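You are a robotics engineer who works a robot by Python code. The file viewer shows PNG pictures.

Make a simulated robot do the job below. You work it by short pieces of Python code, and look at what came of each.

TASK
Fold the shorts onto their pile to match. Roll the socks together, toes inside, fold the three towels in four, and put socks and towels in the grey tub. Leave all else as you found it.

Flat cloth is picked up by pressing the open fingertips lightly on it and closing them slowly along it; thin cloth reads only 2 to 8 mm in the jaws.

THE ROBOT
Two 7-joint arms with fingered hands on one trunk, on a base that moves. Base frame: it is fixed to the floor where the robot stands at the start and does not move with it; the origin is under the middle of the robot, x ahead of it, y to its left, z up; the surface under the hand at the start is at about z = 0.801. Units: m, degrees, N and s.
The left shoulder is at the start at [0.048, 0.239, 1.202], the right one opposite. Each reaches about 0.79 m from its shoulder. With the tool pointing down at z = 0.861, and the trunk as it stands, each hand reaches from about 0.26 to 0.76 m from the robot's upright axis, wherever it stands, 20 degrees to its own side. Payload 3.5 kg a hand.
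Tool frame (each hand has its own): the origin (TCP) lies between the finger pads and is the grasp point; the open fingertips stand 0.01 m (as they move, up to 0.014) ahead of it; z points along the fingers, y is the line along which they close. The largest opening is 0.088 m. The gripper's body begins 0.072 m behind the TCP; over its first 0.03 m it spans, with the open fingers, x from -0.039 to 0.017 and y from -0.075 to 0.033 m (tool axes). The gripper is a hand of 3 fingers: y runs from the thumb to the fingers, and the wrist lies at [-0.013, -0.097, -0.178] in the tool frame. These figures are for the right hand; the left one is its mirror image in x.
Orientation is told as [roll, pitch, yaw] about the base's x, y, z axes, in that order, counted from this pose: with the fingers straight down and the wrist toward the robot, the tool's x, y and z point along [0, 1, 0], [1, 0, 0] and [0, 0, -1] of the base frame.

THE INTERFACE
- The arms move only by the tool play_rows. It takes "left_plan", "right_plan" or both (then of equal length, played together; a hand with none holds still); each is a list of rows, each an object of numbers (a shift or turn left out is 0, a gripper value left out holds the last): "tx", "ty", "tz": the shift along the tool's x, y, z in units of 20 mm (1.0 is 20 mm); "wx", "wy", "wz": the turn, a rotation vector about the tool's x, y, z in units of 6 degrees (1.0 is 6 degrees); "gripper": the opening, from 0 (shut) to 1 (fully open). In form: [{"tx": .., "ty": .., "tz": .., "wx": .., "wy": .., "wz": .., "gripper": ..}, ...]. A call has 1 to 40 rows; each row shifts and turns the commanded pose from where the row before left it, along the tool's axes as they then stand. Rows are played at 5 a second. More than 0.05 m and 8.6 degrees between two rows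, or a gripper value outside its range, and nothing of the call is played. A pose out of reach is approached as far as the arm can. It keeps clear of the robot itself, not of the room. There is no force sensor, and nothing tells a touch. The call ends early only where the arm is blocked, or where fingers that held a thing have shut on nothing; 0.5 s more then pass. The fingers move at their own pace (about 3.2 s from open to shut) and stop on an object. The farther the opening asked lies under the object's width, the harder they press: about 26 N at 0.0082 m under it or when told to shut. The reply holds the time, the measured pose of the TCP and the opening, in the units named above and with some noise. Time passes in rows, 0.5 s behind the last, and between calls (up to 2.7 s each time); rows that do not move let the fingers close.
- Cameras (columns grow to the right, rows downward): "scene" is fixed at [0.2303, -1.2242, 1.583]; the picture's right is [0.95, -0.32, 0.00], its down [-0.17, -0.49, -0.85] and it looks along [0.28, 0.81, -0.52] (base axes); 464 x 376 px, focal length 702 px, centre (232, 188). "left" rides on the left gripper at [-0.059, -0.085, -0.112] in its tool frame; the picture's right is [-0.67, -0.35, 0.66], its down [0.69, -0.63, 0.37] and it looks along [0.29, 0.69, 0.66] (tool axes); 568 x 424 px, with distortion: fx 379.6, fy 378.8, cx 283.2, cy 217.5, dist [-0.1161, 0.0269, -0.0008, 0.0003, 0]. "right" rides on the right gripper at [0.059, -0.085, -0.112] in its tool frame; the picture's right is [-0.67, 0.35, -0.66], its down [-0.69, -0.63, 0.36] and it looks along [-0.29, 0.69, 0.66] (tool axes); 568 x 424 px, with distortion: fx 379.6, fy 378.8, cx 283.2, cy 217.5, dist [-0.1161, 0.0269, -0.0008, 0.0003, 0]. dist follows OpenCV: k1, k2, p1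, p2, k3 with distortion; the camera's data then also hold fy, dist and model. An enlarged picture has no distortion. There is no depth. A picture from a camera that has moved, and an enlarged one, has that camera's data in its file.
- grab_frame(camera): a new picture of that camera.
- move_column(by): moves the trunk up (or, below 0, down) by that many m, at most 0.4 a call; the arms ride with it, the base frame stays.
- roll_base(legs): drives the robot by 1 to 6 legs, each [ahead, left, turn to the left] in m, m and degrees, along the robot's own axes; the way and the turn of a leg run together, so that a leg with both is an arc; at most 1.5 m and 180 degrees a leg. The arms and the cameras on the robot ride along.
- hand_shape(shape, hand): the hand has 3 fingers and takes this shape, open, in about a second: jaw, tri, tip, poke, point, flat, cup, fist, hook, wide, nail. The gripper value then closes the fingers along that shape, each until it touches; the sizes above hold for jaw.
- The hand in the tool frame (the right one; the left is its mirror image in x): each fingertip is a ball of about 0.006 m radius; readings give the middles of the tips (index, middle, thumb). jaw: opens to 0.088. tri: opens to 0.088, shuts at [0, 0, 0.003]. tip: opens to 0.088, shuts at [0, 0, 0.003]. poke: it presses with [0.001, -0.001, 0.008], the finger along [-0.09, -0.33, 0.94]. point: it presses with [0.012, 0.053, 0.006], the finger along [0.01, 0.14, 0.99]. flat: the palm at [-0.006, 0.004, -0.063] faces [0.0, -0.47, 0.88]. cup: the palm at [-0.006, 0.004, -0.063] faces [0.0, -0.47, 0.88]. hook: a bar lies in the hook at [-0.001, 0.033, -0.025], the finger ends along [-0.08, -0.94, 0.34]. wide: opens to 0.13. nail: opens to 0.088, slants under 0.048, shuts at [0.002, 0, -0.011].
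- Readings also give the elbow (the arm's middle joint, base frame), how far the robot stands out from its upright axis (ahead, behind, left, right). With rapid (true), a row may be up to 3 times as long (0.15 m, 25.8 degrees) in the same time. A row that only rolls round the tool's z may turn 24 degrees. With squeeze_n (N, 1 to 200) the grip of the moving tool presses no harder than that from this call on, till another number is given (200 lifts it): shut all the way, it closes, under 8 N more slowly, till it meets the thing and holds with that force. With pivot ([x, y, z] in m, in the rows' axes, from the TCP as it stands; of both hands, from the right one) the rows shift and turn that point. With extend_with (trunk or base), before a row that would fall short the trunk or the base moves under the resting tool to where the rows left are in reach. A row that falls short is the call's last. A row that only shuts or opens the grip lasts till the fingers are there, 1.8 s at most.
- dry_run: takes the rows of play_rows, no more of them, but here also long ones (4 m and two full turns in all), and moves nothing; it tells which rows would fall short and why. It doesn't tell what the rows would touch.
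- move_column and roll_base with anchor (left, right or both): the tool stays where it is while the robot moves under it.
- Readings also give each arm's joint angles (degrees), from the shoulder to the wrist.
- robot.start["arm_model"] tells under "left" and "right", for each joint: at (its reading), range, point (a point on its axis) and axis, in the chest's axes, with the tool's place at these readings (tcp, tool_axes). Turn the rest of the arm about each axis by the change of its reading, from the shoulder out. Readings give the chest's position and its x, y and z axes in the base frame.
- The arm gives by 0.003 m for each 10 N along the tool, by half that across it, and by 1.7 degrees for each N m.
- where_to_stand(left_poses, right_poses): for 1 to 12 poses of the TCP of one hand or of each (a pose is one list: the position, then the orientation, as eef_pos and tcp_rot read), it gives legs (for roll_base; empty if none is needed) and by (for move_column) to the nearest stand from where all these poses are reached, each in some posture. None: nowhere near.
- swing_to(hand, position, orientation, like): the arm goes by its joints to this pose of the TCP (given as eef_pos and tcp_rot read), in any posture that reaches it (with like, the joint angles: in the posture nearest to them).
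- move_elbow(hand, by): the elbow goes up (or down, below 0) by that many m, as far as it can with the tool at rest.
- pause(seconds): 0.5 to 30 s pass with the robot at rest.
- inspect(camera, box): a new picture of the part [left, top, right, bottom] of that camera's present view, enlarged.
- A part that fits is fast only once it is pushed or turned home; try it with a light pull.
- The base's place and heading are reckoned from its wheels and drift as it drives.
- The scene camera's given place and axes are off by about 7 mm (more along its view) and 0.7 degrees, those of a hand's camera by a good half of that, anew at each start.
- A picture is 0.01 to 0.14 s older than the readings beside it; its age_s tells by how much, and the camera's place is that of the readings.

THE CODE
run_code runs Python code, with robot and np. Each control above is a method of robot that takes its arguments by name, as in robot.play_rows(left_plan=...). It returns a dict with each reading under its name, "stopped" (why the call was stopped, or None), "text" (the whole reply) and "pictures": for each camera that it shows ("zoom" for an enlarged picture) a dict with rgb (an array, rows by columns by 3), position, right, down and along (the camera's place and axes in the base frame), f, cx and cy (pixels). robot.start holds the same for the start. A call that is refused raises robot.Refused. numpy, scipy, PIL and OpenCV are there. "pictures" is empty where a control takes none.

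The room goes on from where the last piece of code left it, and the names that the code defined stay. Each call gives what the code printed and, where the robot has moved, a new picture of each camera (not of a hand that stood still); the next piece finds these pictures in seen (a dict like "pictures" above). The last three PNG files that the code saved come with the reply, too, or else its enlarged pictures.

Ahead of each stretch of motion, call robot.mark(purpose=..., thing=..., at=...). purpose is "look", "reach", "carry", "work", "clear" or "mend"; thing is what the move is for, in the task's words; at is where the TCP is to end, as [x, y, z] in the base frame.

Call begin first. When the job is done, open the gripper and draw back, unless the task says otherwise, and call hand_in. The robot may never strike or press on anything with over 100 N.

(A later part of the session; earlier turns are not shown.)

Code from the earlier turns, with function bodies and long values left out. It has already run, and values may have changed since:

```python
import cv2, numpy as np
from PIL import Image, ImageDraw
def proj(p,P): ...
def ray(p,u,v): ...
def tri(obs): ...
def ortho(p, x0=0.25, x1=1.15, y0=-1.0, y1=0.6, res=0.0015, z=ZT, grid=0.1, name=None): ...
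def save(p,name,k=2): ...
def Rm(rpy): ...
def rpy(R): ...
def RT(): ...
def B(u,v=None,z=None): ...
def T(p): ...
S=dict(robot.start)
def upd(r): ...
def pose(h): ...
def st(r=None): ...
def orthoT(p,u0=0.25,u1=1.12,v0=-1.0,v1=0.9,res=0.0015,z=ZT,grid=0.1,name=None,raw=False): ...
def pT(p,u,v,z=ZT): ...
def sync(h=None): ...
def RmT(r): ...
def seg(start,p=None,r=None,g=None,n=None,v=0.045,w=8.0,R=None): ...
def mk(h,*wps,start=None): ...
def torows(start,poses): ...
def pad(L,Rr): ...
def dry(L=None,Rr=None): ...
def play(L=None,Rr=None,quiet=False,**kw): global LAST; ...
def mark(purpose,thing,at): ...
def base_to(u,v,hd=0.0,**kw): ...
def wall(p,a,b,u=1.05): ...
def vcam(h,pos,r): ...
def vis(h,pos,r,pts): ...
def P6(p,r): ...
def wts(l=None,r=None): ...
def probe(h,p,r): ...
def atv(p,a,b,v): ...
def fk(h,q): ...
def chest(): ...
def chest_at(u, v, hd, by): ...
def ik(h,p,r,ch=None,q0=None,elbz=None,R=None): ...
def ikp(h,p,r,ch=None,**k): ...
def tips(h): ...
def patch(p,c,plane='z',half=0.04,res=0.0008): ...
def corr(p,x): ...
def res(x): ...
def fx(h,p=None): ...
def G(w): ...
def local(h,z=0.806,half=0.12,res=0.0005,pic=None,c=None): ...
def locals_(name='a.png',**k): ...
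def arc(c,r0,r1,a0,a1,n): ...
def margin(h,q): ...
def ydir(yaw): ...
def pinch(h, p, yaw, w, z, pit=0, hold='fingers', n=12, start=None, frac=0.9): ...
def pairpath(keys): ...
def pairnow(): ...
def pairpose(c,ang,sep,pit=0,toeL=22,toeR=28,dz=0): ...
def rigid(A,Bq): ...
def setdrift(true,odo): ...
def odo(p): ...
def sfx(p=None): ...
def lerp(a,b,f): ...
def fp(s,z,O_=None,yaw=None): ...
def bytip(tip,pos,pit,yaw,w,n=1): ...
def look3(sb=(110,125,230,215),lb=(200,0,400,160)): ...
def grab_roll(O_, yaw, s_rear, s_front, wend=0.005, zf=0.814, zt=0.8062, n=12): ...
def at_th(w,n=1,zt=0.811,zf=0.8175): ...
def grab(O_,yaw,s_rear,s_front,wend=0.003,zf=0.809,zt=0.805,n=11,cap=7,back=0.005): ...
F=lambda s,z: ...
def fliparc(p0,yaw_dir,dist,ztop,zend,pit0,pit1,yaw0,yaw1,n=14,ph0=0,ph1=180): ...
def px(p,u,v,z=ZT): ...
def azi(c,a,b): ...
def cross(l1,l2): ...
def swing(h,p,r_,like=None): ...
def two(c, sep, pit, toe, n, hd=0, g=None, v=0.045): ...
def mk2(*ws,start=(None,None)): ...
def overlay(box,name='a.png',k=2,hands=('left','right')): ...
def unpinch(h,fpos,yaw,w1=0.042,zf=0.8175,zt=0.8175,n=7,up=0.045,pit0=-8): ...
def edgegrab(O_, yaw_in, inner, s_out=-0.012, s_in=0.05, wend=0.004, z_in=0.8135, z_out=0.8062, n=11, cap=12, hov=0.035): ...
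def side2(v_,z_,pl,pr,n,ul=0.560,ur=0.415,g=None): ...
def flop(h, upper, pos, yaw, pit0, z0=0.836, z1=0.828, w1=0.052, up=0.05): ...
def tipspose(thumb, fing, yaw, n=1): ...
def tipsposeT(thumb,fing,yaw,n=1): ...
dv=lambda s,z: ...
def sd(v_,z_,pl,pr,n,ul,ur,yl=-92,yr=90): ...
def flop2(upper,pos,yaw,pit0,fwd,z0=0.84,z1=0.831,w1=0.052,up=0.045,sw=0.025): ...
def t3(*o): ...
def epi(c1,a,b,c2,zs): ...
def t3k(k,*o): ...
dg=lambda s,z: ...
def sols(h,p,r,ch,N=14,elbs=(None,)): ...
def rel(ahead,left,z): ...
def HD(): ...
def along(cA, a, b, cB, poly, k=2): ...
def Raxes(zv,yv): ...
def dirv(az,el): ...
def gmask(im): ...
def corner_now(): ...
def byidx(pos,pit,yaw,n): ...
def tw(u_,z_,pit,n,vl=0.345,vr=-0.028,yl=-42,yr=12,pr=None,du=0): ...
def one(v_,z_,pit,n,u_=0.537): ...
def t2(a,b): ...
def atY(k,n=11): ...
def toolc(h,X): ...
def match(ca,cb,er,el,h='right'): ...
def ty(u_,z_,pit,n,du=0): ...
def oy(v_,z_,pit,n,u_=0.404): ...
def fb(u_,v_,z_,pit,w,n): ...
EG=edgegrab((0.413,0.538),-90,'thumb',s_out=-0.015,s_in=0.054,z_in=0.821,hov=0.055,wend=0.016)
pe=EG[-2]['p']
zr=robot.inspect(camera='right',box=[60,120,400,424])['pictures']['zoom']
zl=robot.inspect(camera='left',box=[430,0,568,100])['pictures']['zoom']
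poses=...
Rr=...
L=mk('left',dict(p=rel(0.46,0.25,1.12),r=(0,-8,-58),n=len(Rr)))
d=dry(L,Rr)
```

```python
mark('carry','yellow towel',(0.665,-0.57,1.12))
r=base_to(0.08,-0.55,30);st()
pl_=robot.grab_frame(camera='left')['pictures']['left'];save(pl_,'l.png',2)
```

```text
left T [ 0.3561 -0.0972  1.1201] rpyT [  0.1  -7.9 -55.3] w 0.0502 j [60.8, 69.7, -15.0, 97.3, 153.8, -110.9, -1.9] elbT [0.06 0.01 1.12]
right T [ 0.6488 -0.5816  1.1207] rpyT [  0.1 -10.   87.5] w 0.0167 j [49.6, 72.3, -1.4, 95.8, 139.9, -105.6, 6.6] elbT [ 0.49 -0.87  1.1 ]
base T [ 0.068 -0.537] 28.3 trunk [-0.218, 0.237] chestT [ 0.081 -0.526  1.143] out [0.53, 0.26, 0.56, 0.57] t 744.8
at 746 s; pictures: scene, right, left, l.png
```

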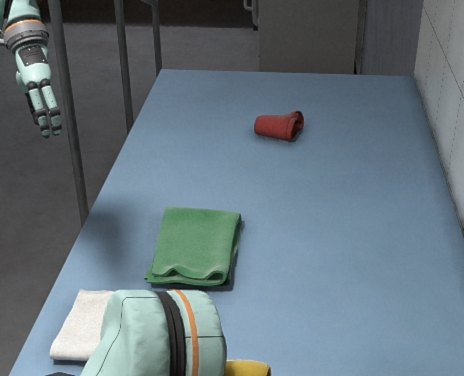

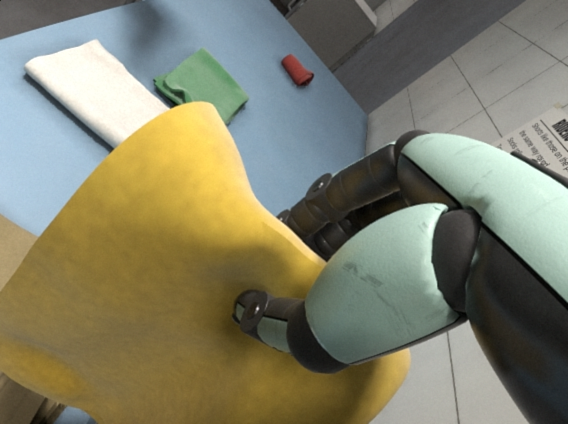

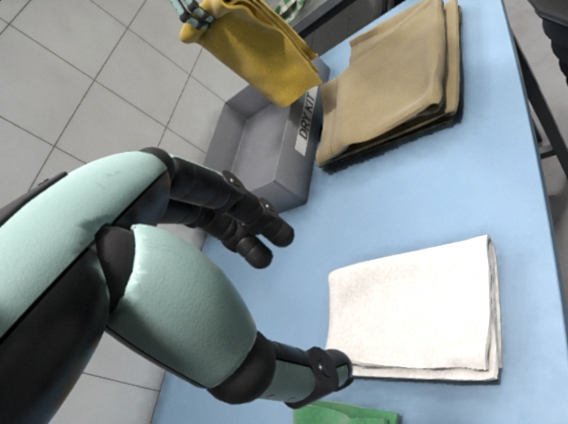

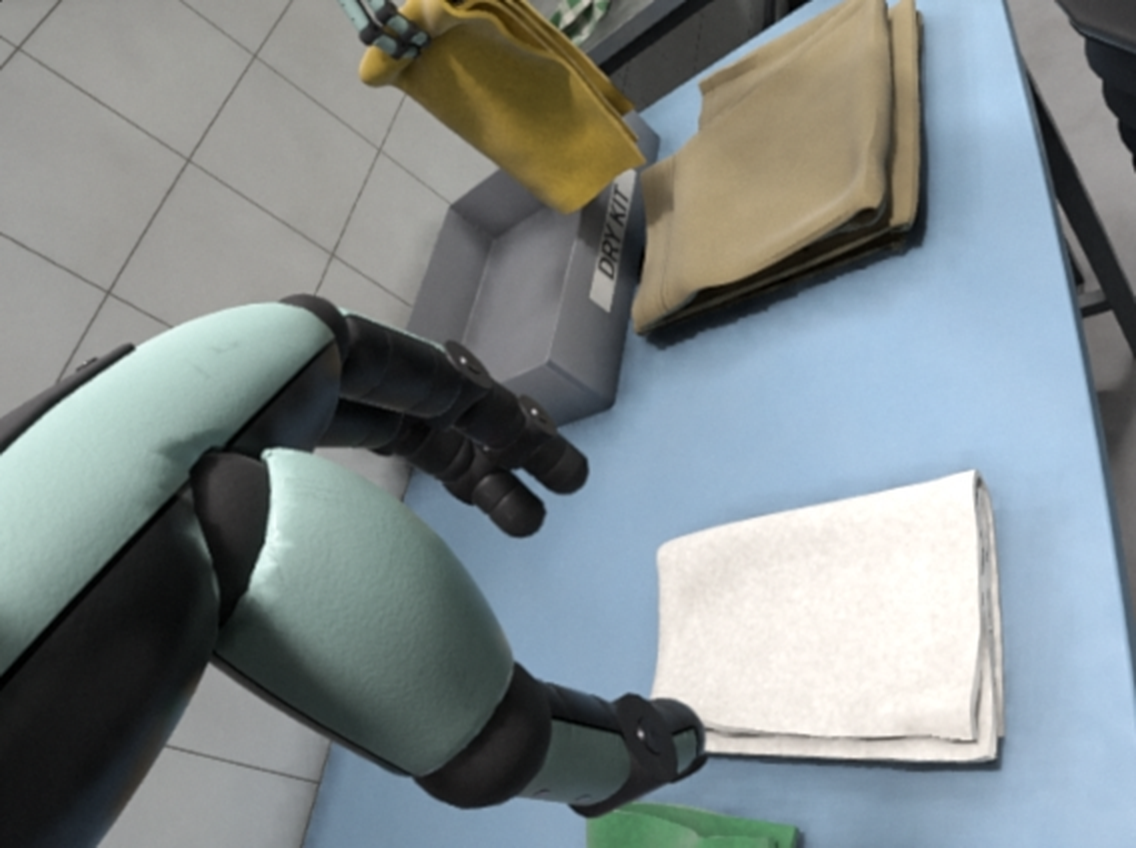

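```python
zl=robot.inspect(camera='left',box=[170,20,370,230])['pictures']['zoom'];save(zl,'l.png',2)
czl=fx('left',zl);cl_=fx('left',pl_)
print('near-left bottom',pT(cl_,613/2,405/2,0.802),'near-right bottom',pT(cl_,660/2,140/2,0.802))
for z in(0.885,0.895,0.905): print(z,'near-left rim',pT(cl_,549/2,361/2,z),'far-right rim',pT(cl_,449/2,206/2,z))
print('far-right floor',pT(cl_,491/2,238/2,0.806))
Image.fromarray(orthoT(cl_,0.25,1.1,-0.95,0.0,res=0.001,z=0.802,grid=0.05)).save('b.png')
Image.fromarray(orthoT(cl_,0.6,1.1,-0.9,-0.3,res=0.0007,z=0.895,grid=0.05)).save('c.png')
```

```text
near-left bottom [ 0.7056 -0.4241  0.802 ] near-right bottom [ 0.7016 -0.8009  0.802 ]
0.885 near-left rim [ 0.7078 -0.4252  0.885 ] far-right rim [ 1.0312 -0.8219  0.885 ]
0.895 near-left rim [ 0.6941 -0.414   0.895 ] far-right rim [ 1.0078 -0.7988  0.895 ]
0.905 near-left rim [ 0.6805 -0.4028  0.905 ] far-right rim [ 0.9845 -0.7757  0.905 ]
far-right floor [ 1.028  -0.8189  0.806 ]
at 747 s; pictures: l.png, b.png, c.png
```

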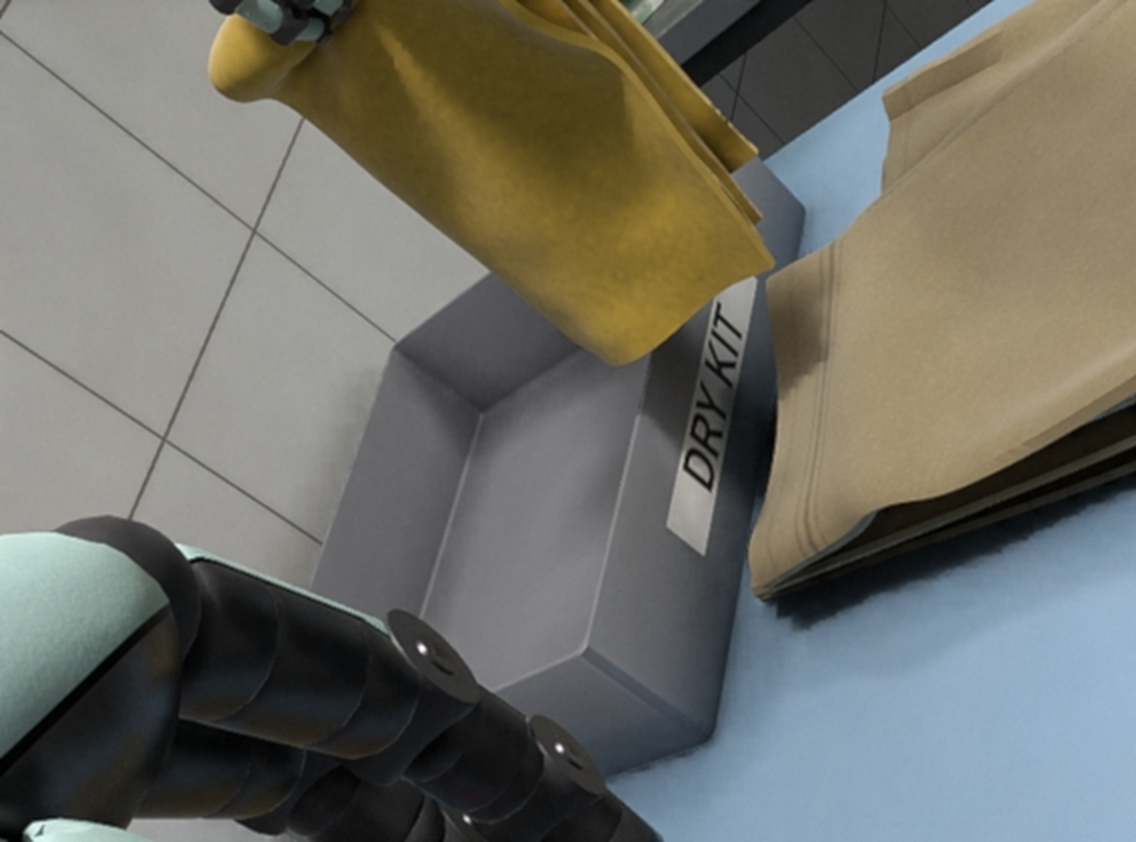

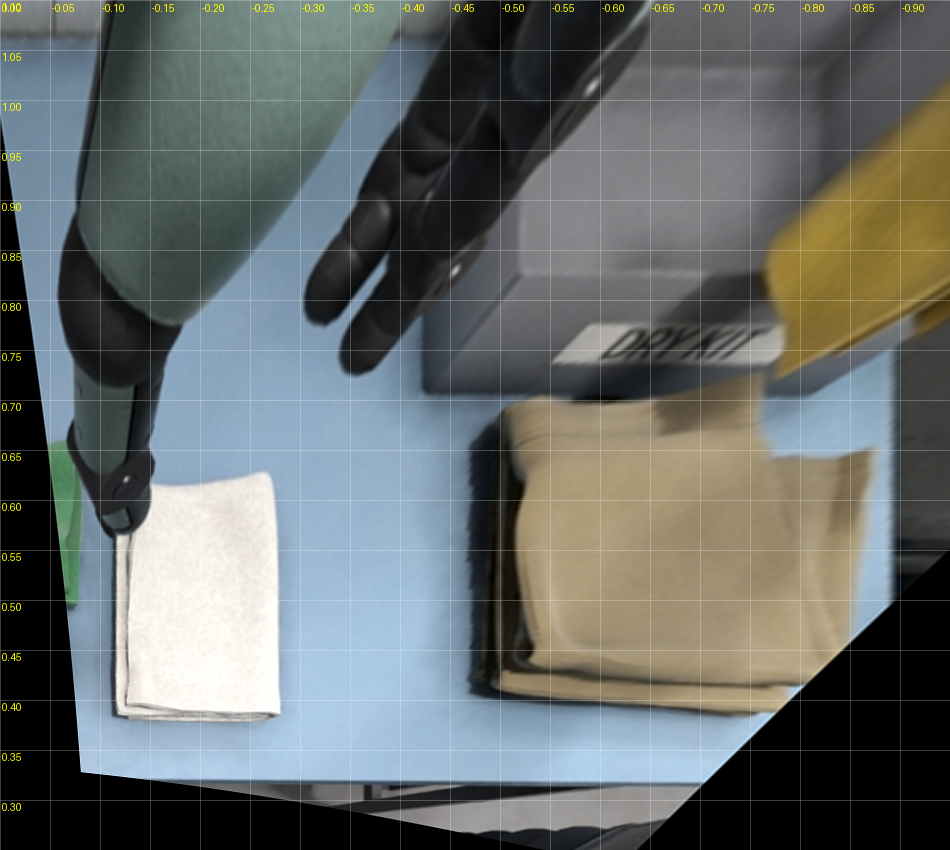

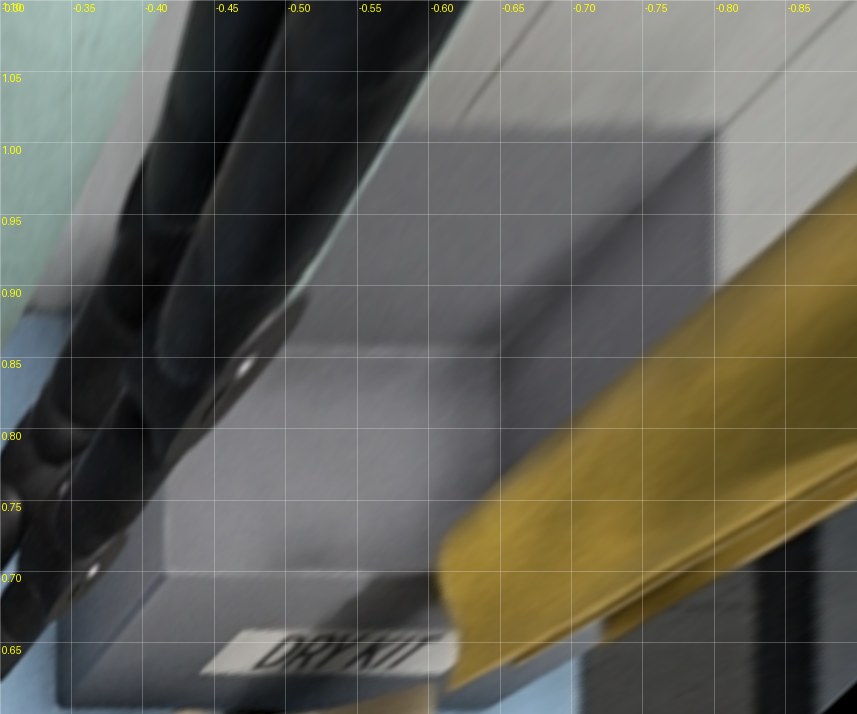

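```python
def onplane_u(c_,x,y,u_):
    a=T(px(c_,x,y,0.8));o=T(c_['position']);t=(u_-o[0])/(a[0]-o[0]);return np.round(o+t*(a-o),3)
for p in[(775,265),(762,218),(757,152)]: print([onplane_u(czl,p[0]/2,p[1]/2,u_) for u_ in(0.57,0.585)])
print([onplane_u(czl,622/2,365/2,u_) for u_ in(0.71,0.725)])
def tb(v_,z_,pit,n,u_=0.80,yaw=90): return dict(p=(u_,v_,z_),r=(0,pit,yaw),n=n)
P=mk('right',tb(-0.68,1.115,-10,6,0.77,89),tb(-0.745,1.06,-6,6))
P2=mk('right',tb(-0.748,1.005,-3,4),tb(-0.715,0.975,0,3),tb(-0.64,0.90,8,5),tb(-0.565,0.835,18,5),start=P[-1])
d=dry(None,P+P2)
```

```text
[array([ 0.57 , -0.538,  0.936]), array([ 0.585, -0.561,  0.923])]
[array([ 0.57 , -0.556,  0.948]), array([ 0.585, -0.579,  0.935])]
[array([ 0.57 , -0.588,  0.957]), array([ 0.585, -0.613,  0.945])]
[array([ 0.71 , -0.594,  0.902]), array([ 0.725, -0.612,  0.892])]
DRY right hand would fall short: row 12 (row 12: the arm is stretched; short by 0.005 m and 0.0 degrees; another posture of the arm reaches the last pose; with extend_with the robot looks for a place from which the rows are in reach)
right fingertips at the last pose, as now bent (base frame): [[0.48, -0.841, 0.828], [0.493, -0.846, 0.828], [0.474, -0.862, 0.837]]
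at 747 s; pictures: scene
```

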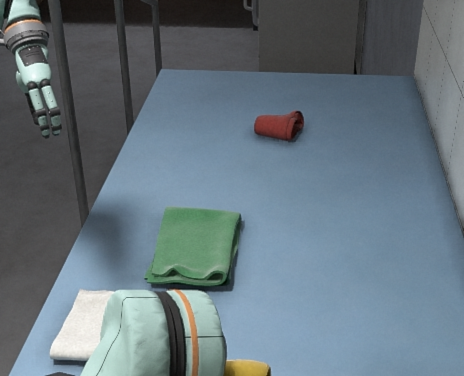

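```python
mark('carry','yellow towel',(0.80,-0.745,1.04))
r=base_to(0.098,-0.56,30);st()
P=mk('right',tb(-0.69,1.115,-6,5,0.78,90),tb(-0.725,1.105,-2,3,0.802),tb(-0.745,1.04,2,5,0.802))
P2=mk('right',tb(-0.748,1.005,3,4),tb(-0.715,0.975,5,3),tb(-0.64,0.90,10,5),tb(-0.565,0.835,18,5),start=P[-1])
d=dry(None,P+P2)
if 'every row' in d['text']:
    play(None,P);st()
    zl=robot.inspect(camera='left',box=[170,0,370,210])['pictures']['zoom'];save(zl,'l.png',2)
```

```text
left T [ 0.3726 -0.1128  1.1203] rpyT [  0.2  -7.9 -53.7] w 0.0502 j [60.8, 69.8, -14.9, 97.4, 153.9, -110.9, -1.9] elbT [ 0.07 -0.02  1.12]
right T [ 0.6794 -0.5883  1.1211] rpyT [  0.1 -10.   89.2] w 0.0167 j [49.6, 72.3, -1.4, 95.9, 139.9, -105.5, 6.6] elbT [ 0.53 -0.88  1.1 ]
base T [ 0.1   -0.557] 29.9 trunk [-0.218, 0.237] chestT [ 0.11  -0.55   1.143] out [0.53, 0.26, 0.56, 0.57] t 748.5
DRY every row is in reach
right fingertips at the last pose, as now bent (base frame): [[0.48, -0.841, 0.828], [0.493, -0.846, 0.828], [0.474, -0.862, 0.837]]
right err mm [ 0.5 -0.3 -0.7] deg 0.2 w 0.0163
left T [ 0.3733 -0.1133  1.1203] rpyT [  0.1  -7.9 -53.6] w 0.0502 j [60.8, 69.7, -14.9, 97.4, 153.9, -110.9, -1.9] elbT [ 0.07 -0.02  1.12]
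right T [ 0.8025 -0.7453  1.0393] rpyT [-0.1  2.  90.2] w 0.0163 j [57.4, 72.4, -9.8, 52.3, 140.9, -127.7, -21.9] elbT [ 0.54 -0.87  1.12]
base T [ 0.1   -0.557] 29.9 trunk [-0.218, 0.237] chestT [ 0.111 -0.55   1.143] out [0.56, 0.26, 0.56, 0.66] t 752.2
at 753 s; pictures: scene, right, left, l.png
```

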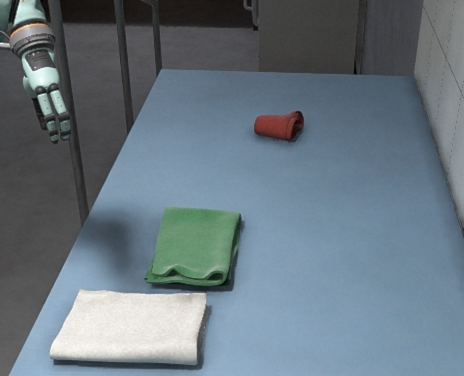

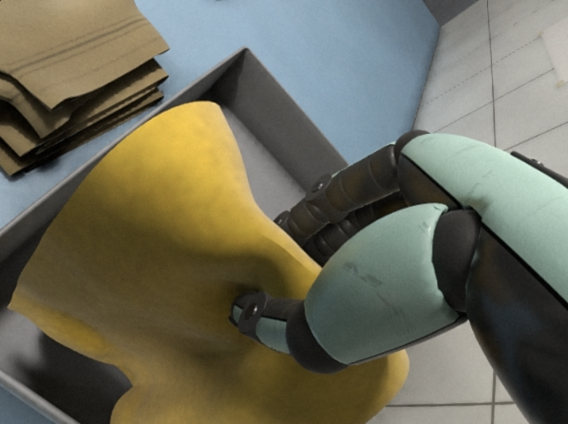

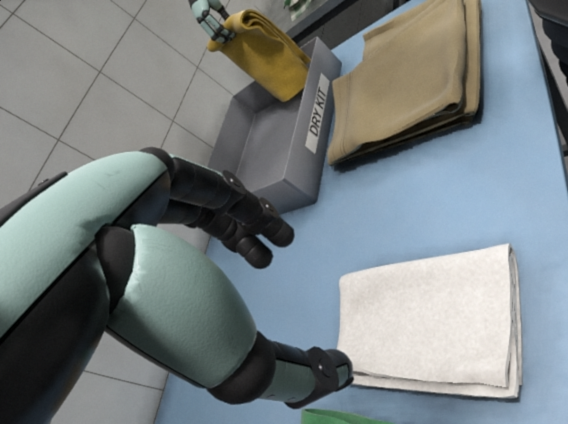

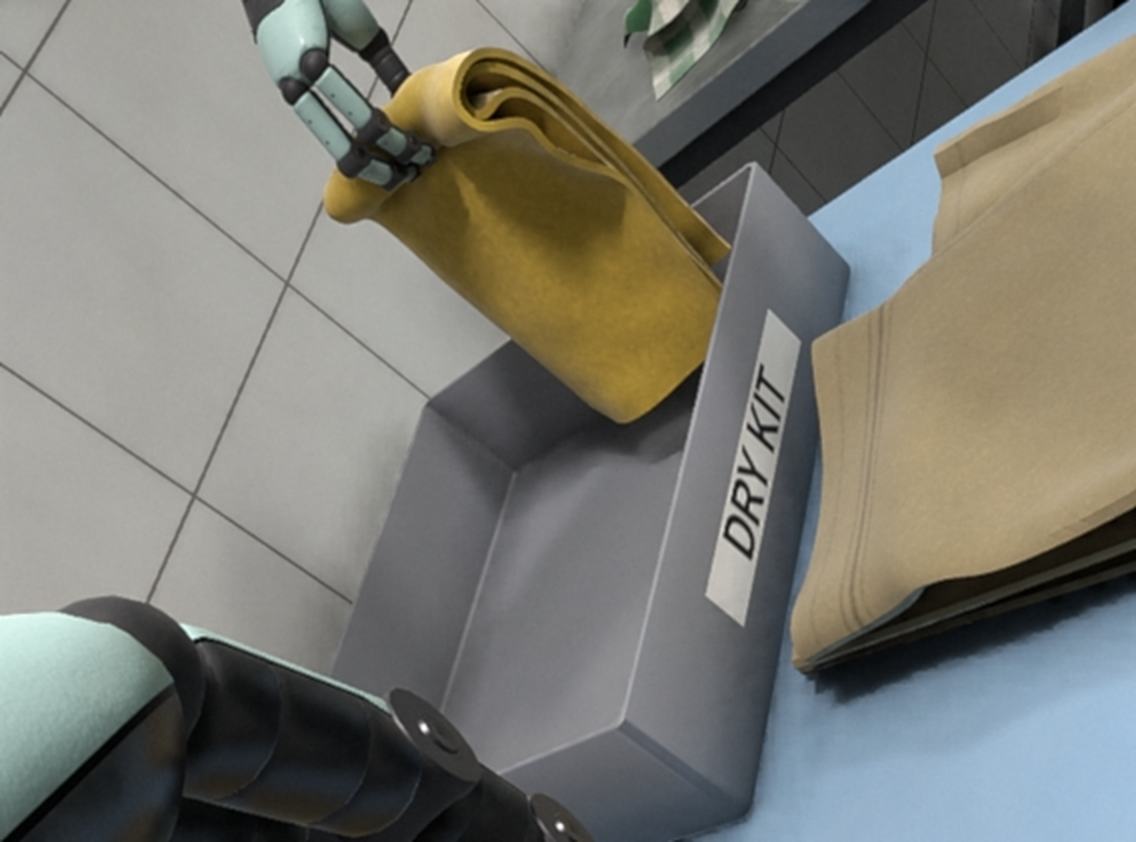

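```python
czl=fx('left',zl);cr_=fx('right',seen['right'])
X=t3k(1,(cr_,245,47),(czl,623/2,720/2));ZR=X[2]
print('near-right rim',pT(czl,752/2,163/2,ZR),'far-right',pT(czl,427/2,403/2,ZR))
print('right rim by right cam',pT(cr_,2,377,ZR),pT(cr_,73,422,ZR),'left rim',pT(cr_,345,160,ZR),'near rim',pT(cr_,2,230,ZR))
X=t3k(1,(cr_,9,306),(czl,731/2,253/2))
print([onplane_u(czl,625/2,422/2,u_) for u_ in(0.865,0.88)])
```

```text
[ 0.7046 -0.4216  0.8905] [[-1.2, -0.2], [-1.6, 0.4]]
near-right rim [ 0.7043 -0.8064  0.8905] far-right [ 1.0166 -0.8066  0.8905]
right rim by right cam [ 0.7613 -0.81    0.8905] [ 0.8088 -0.8086  0.8905] left rim [ 0.8922 -0.4157  0.8905] near rim [ 0.702  -0.748   0.8905]
[ 0.7352 -0.7757  0.8679] [[-2.0, -0.3], [-0.7, 0.7]]
[array([ 0.865, -0.757,  0.822]), array([ 0.88 , -0.774,  0.812])]
at 753 s; pictures: none, as the robot has not moved
```

```python
P=mk('right',tb(-0.742,1.016,3,3,0.802),tb(-0.708,0.988,5,3,0.802),tb(-0.64,0.92,10,5,0.802),tb(-0.578,0.852,18,5,0.802))
d=dry(None,P)
if 'every row' in d['text']:
    mark('carry','yellow towel',(0.802,-0.578,0.852));play(None,P);st()
    zl=robot.inspect(camera='left',box=[170,0,370,210])['pictures']['zoom'];save(zl,'l.png',2)
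    pr_=robot.grab_frame(camera='right')['pictures']['right'];save(pr_,'r.png',2)
```

```text
DRY every row is in reach
right fingertips at the last pose, as now bent (base frame): [[0.476, -0.855, 0.845], [0.489, -0.86, 0.845], [0.469, -0.875, 0.854]]
right err mm [ 0.8  0.7 -0.3] deg 0.3 w 0.0141
left T [ 0.3731 -0.1129  1.1202] rpyT [  0.1  -7.9 -53.7] w 0.0502 j [60.8, 69.8, -14.9, 97.4, 153.9, -110.9, -1.9] elbT [ 0.07 -0.02  1.12]
right T [ 0.8028 -0.5773  0.8517] rpyT [-0.2 17.8 89.9] w 0.0141 j [59.1, 44.9, -21.4, 51.0, 100.1, -104.4, -24.5] elbT [ 0.56 -0.75  1.03]
base T [ 0.1   -0.557] 29.9 trunk [-0.218, 0.237] chestT [ 0.111 -0.55   1.143] out [0.65, 0.26, 0.56, 0.48] t 757.7
at 758 s; pictures: scene, right, l.png, r.png
```

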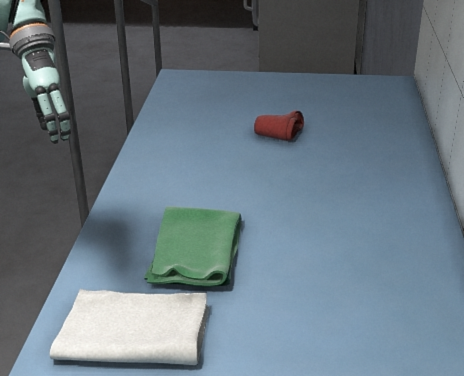

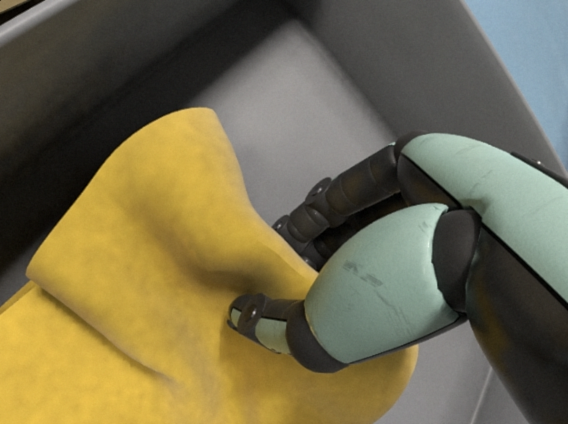

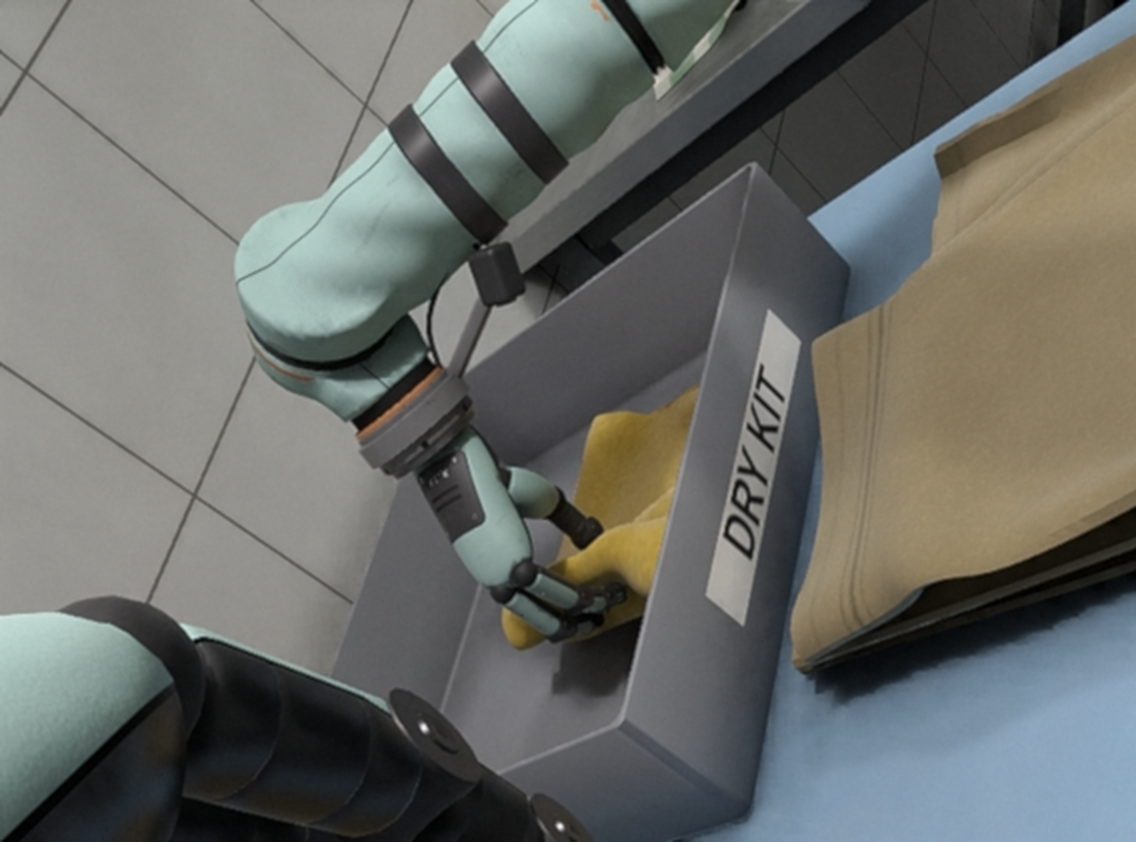

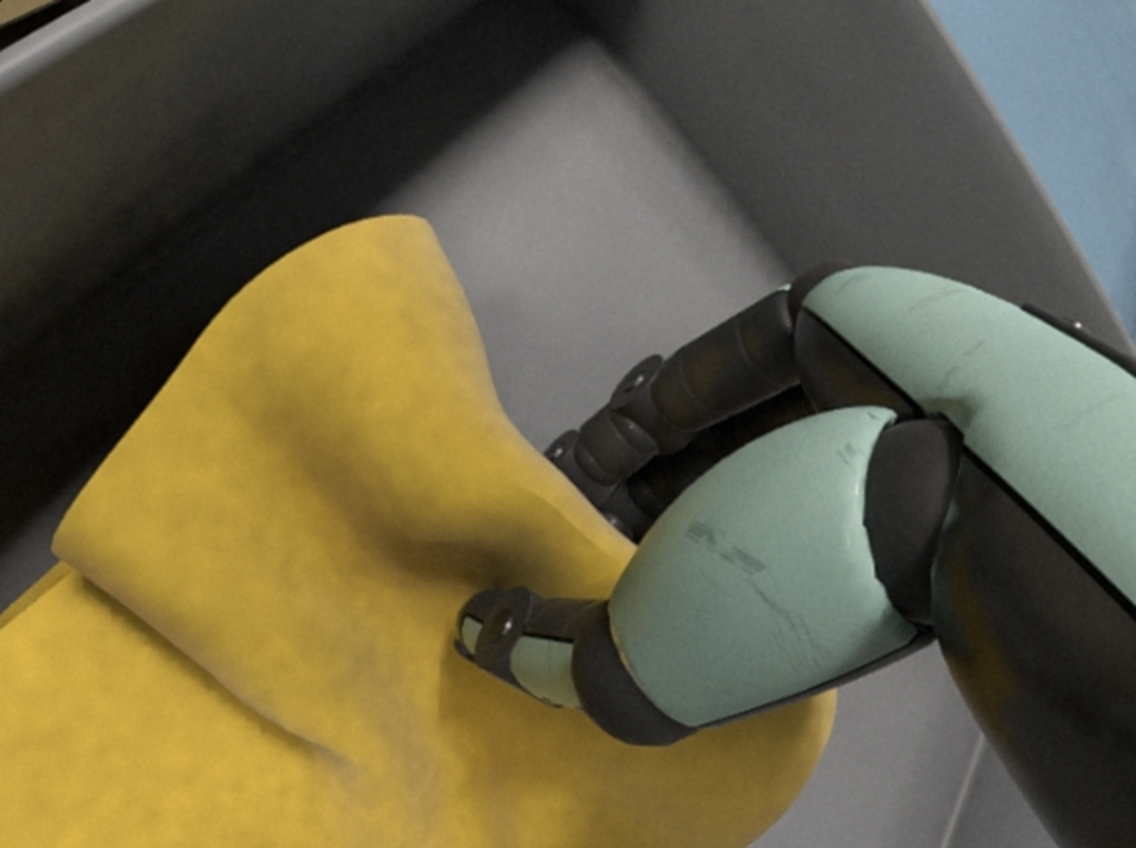

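```python
FR=flop2('thumb',(0.802,-0.562),90,18,90,z0=0.834,z1=0.841,sw=0.012,w1=0.056,up=0.06)
FR[0]=bytip('thumb',(0.802,-0.562,0.837),18,90,0.015,4);FR[0]['g']=G(0.008)
FR[1]=bytip('thumb',(0.802,-0.562,0.836),14,90,0.026,2)
FR[2]=bytip('thumb',(0.802,-0.56,0.835),9,90,0.042,3)
P=mk('right',*FR,dict(p=(0.78,-0.56,0.975),r=(0,0,88),n=3))
d=dry(None,P)
if 'every row' in d['text']:
    mark('clear','yellow towel',(0.78,-0.56,0.975));play(None,P);st()
    zl=robot.inspect(camera='left',box=[170,0,370,210])['pictures']['zoom'];save(zl,'l.png',2)
    pr_=robot.grab_frame(camera='right')['pictures']['right'];save(pr_,'r.png',2)
```

```text
DRY every row is in reach
right fingertips at the last pose, as now bent (base frame): [[0.464, -0.829, 0.972], [0.477, -0.834, 0.972], [0.457, -0.852, 0.973]]
right err mm [ 0.6 -0.1  0.1] deg 0.4 w 0.0559
left T [ 0.373  -0.113   1.1202] rpyT [  0.1  -7.9 -53.6] w 0.0502 j [60.8, 69.8, -14.9, 97.4, 153.9, -110.9, -1.9] elbT [ 0.07 -0.02  1.12]
right T [ 0.7806 -0.5601  0.9751] rpyT [ 0.  -0.2 88.3] w 0.0559 j [56.2, 54.2, -12.3, 69.1, 118.2, -107.0, -12.3] elbT [ 0.56 -0.8   1.06]
base T [ 0.1   -0.557] 29.9 trunk [-0.218, 0.237] chestT [ 0.11  -0.55   1.143] out [0.64, 0.26, 0.56, 0.51] t 762.3
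at 762 s; pictures: scene, right, l.png, r.png
```

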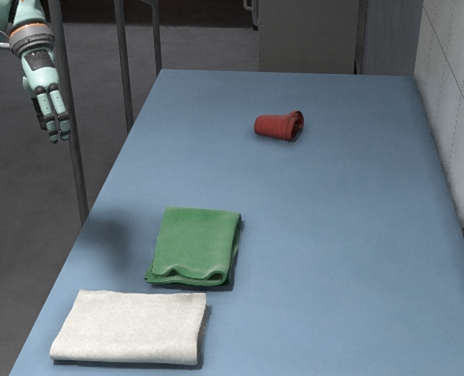

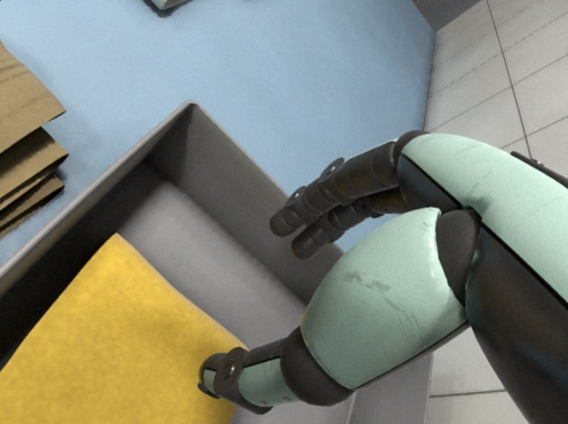

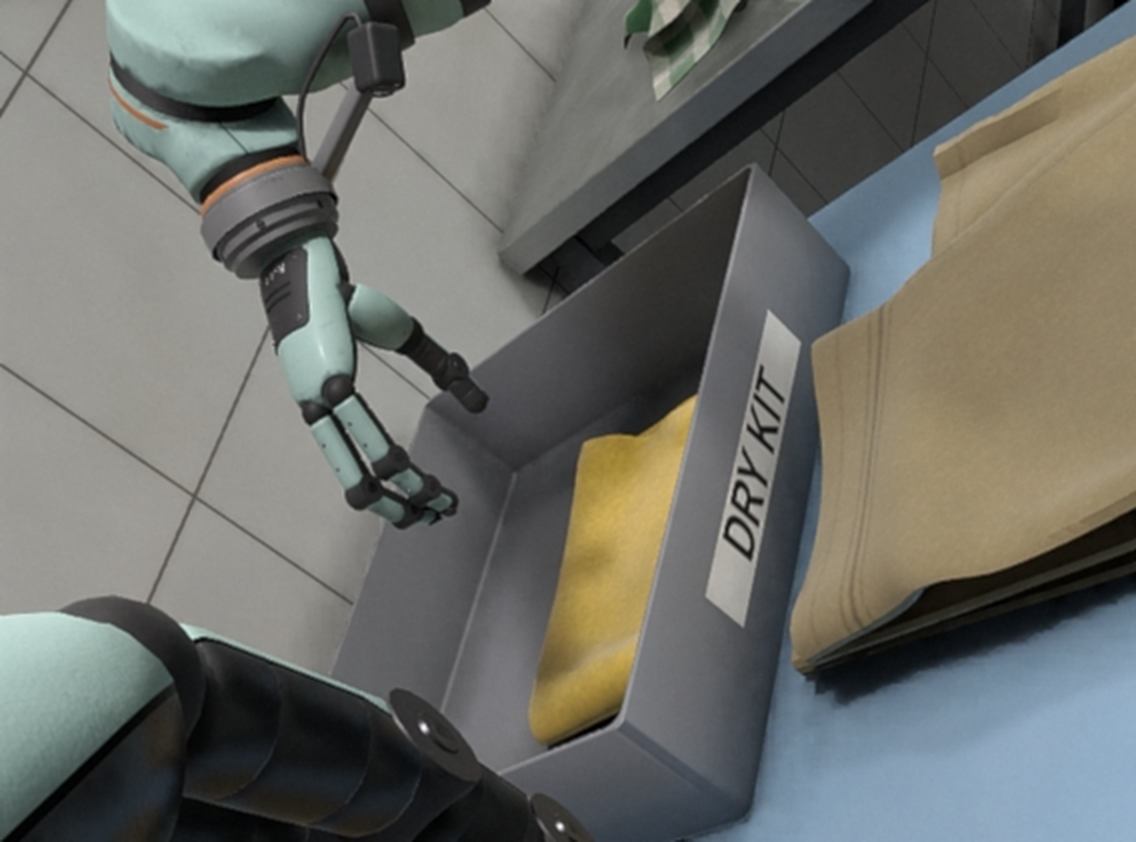

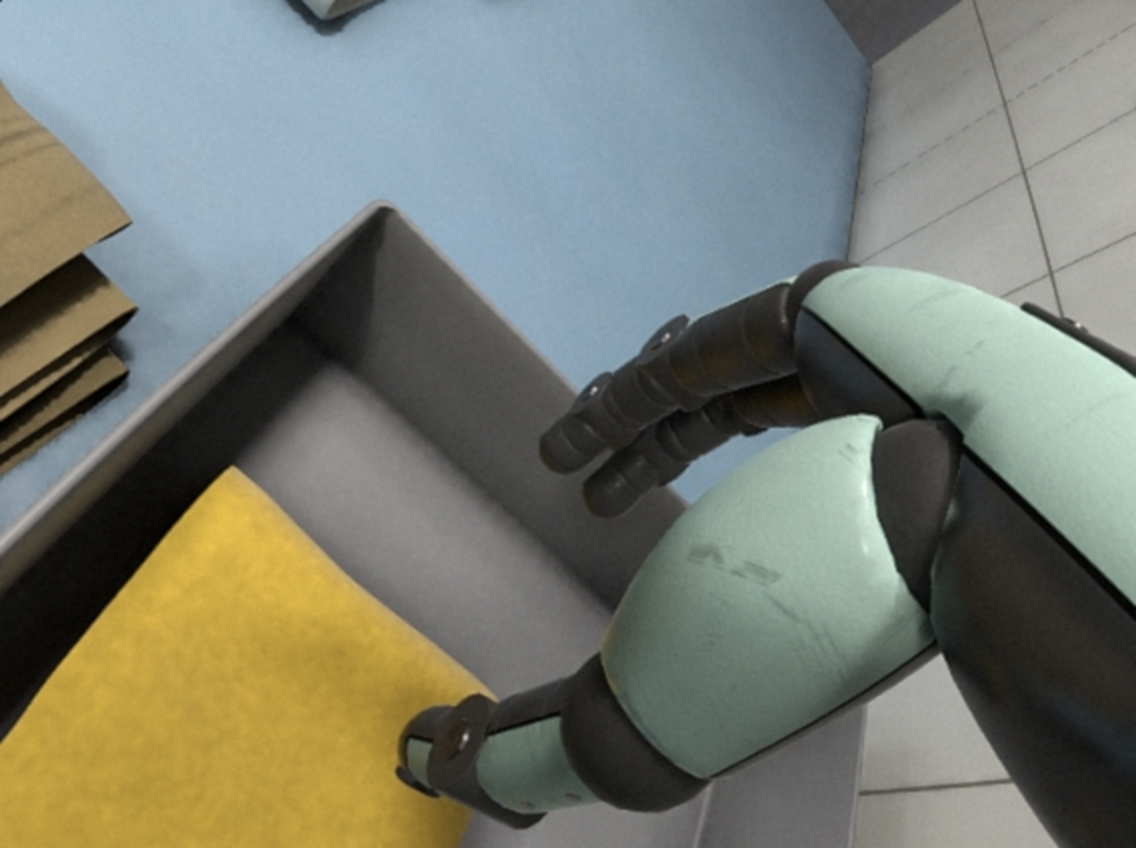

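```python
c=overlay([35,270,225,376],'a.png',2.2)
for bu,bv,hd in[(0.08,-0.25,0),(0.07,-0.15,5),(0.05,-0.10,10),(0.03,0.0,20),(0.0,0.05,30),(0.05,-0.25,-10)]:
    ch=chest_at(bu,bv,hd,-0.06);print('--',bu,bv,hd)
    q=np.array([50,40,-20,90,70,-90,40.])
    for p,r in[((0.60,-0.196,0.87),(0,12,0)),((0.585,-0.196,0.815),(0,12,0)),((0.47,-0.196,1.0),(0,0,10))]: q=ikp('right',p,r,ch,q0=q)
def camat(h,p,r):
    c0=fx(h,pr_ if h=='right' else pl_);p0,R0_=pose(h);R1=RmT(r);D=R1@R0_.T;q=dict(c0)
    q['position']=B(p)+D@(np.array(c0['position'])-p0)
    for k in('right','down','along'): q[k]=D@np.array(c0[k])
    return q
for p,r in[((0.76,-0.60,1.06),(0,10,60)),((0.74,-0.62,1.08),(0,12,40)),((0.74,-0.60,1.08),(0,10,25)),((0.78,-0.66,1.03),(0,12,75))]:
    q=camat('right',p,r);print(p,r,np.round(T(q['position']),3),[np.round(proj(q,B(x))[0]).tolist() for x in[(0.725,-0.74,0.82),(0.875,-0.74,0.82),(0.725,-0.52,0.82)]])
```

```text
-- 0.08 -0.25 0
right (0.6, -0.196, 0.87) (0, 12, 0) err 0.0 0.0 q [  59.   -3.  -30.   83.   55. -131.   95.] elbow [ 0.381 -0.413  0.942]
right (0.585, -0.196, 0.815) (0, 12, 0) err 0.0 0.0 q [  54.   -0.  -36.   83.   49. -121.   93.] elbow [ 0.366 -0.43   0.921]
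right (0.47, -0.196, 1.0) (0, 0, 10) err 0.0 0.0 q [  93.   26.  -63.  122.  105. -135.  146.] elbow [ 0.467 -0.493  1.129]
-- 0.07 -0.15 5
right (0.6, -0.196, 0.87) (0, 12, 0) err 0.0 0.0 q [  55.   27.  -36.  102.   77. -129.  104.] elbow [ 0.408 -0.44   0.958]
right (0.585, -0.196, 0.815) (0, 12, 0) err 0.0 0.0 q [  50.   27.  -40.  101.   67. -120.  100.] elbow [ 0.387 -0.448  0.934]
right (0.47, -0.196, 1.0) (0, 0, 10) err 0.0 0.0 q [  83.   51.  -56.  140.  106. -132.  141.] elbow [ 0.452 -0.498  1.126]
-- 0.05 -0.1 10
right (0.6, -0.196, 0.87) (0, 12, 0) err 0.0 0.0 q [  50.   42.  -32.  107.   80. -122.   99.] elbow [ 0.397 -0.44   0.975]
right (0.585, -0.196, 0.815) (0, 12, 0) err 0.0 0.0 q [  44.   41.  -35.  107.   70. -114.   96.] elbow [ 0.374 -0.444  0.949]
right (0.47, -0.196, 1.0) (0, 0, 10) err 7.9 2.1 q [  57.   50.  -26.  142.  126. -162.  144.] elbow [ 0.415 -0.462  1.029]
-- 0.03 0.0 20
right (0.6, -0.196, 0.87) (0, 12, 0) err 0.0 0.0 q [  24.   65.  -10.  114.   83. -106.   85.] elbow [ 0.352 -0.417  1.009]
right (0.585, -0.196, 0.815) (0, 12, 0) err 0.0 0.0 q [ 18.  61. -12. 113.  73. -99.  82.] elbow [ 0.33  -0.416  0.981]
right (0.47, -0.196, 1.0) (0, 0, 10) err 10.6 3.0 q [-64. 100.  77. 142.  93. -75.  88.] elbow [ 0.262 -0.478  1.222]
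-- 0.0 0.05 30
right (0.6, -0.196, 0.87) (0, 12, 0) err 0.0 0.0 q [   2.   56.   23.  111.   83. -112.   69.] elbow [ 0.308 -0.346  0.969]
right (0.585, -0.196, 0.815) (0, 12, 0) err 0.0 0.0 q [  -2.   50.   21.  111.   73. -104.   63.] elbow [ 0.28  -0.338  0.941]
right (0.47, -0.196, 1.0) (0, 0, 10) err 3.3 0.9 q [-64.  71.  75. 142.  95. -75.  68.] elbow [ 0.181 -0.432  1.173]
-- 0.05 -0.25 -10
right (0.6, -0.196, 0.87) (0, 12, 0) err 0.0 0.0 q [  74.   -9.  -37.   58.   53. -109.   83.] elbow [ 0.35  -0.414  1.006]
right (0.585, -0.196, 0.815) (0, 12, 0) err 0.0 0.0 q [  68.   -8.  -43.   59.   49. -102.   82.] elbow [ 0.336 -0.421  0.979]
right (0.47, -0.196, 1.0) (0, 0, 10) err 0.0 0.0 q [  89.   12.  -57.  108.   92. -132.  126.] elbow [ 0.39  -0.497  1.087]
(0.76, -0.6, 1.06) (0, 10, 60) [ 0.682 -0.625  1.183] [[44.0, 483.0], [217.0, 470.0], [98.0, 217.0]]
(0.74, -0.62, 1.08) (0, 12, 40) [ 0.662 -0.614  1.205] [[128.0, 435.0], [263.0, 383.0], [89.0, 203.0]]
(0.74, -0.6, 1.08) (0, 10, 25) [ 0.662 -0.576  1.203] [[165.0, 449.0], [277.0, 364.0], [63.0, 240.0]]
(0.78, -0.66, 1.03) (0, 12, 75) [ 0.713 -0.7    1.155] [[17.0, 373.0], [195.0, 429.0], [148.0, 139.0]]
at 762 s; pictures: a.png
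```

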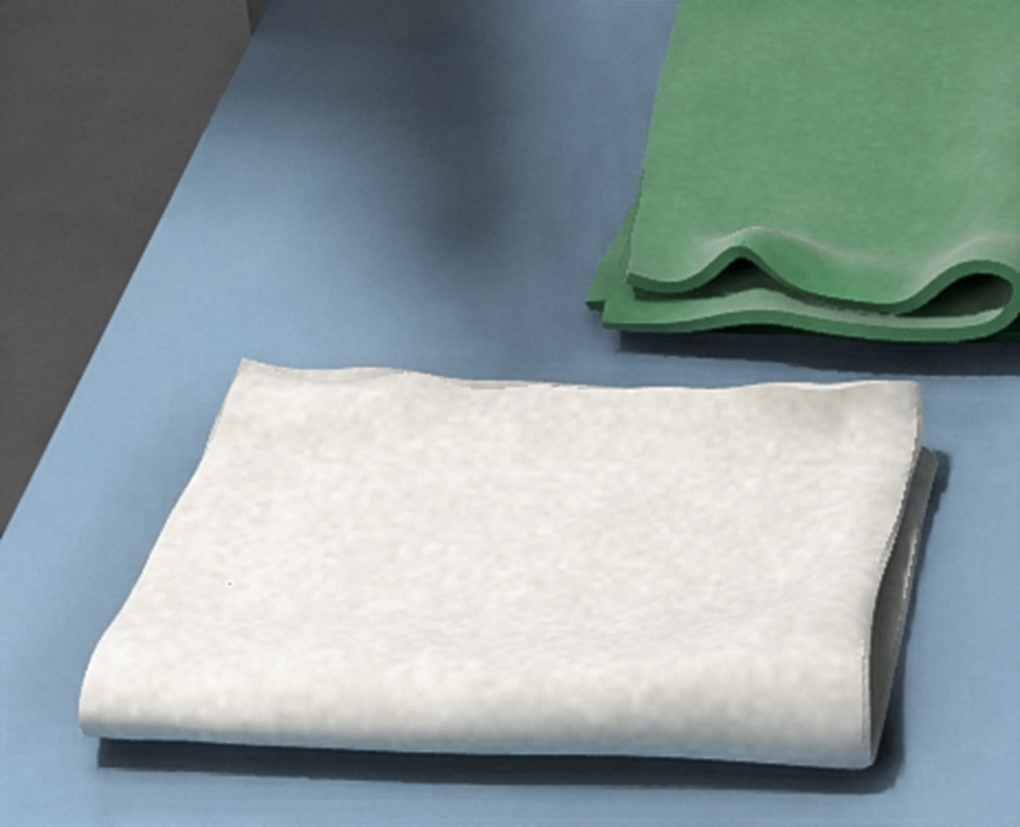

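```python
q=camat('right',(0.765,-0.65,1.06),(0,14,48));print(np.round(T(q['position']),3),[np.round(proj(q,B(x))[0]).tolist() for x in[(0.725,-0.74,0.82),(0.875,-0.74,0.82),(0.725,-0.52,0.82)]])
P=mk('right',dict(p=(0.765,-0.65,1.06),r=(0,14,48),n=7))
d=dry(None,P)
if 'every row' in d['text']:
    mark('clear','yellow towel',(0.765,-0.65,1.06));play(None,P);st()
    pr_=robot.grab_frame(camera='right')['pictures']['right'];save(pr_,'r.png',2)
    Image.fromarray(orthoT(fx('right',pr_),0.68,1.04,-0.84,-0.40,res=0.0005,z=0.825,grid=0.05)).save('b.png')
```

```text
[ 0.69  -0.652  1.187] [[87.0, 405.0], [244.0, 376.0], [88.0, 156.0]]
DRY every row is in reach
right fingertips at the last pose, as now bent (base frame): [[0.438, -0.899, 1.048], [0.443, -0.913, 1.049], [0.379, -0.93, 1.065]]
right err mm [ 0.2 -0.3 -0.3] deg 0.3 w 0.0559
left T [ 0.3731 -0.1131  1.1201] rpyT [  0.1  -7.9 -53.6] w 0.0502 j [60.8, 69.7, -14.9, 97.3, 153.9, -110.9, -1.9] elbT [ 0.07 -0.02  1.12]
right T [ 0.7652 -0.6503  1.0597] rpyT [ 0.3 14.  48.1] w 0.0559 j [60.3, 75.9, -22.7, 83.6, 120.2, -112.4, 36.7] elbT [ 0.54 -0.87  1.14]
base T [ 0.1   -0.557] 29.9 trunk [-0.218, 0.237] chestT [ 0.11  -0.55   1.143] out [0.6, 0.26, 0.56, 0.56] t 764.1
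at 764 s; pictures: scene, right, r.png, b.png
```

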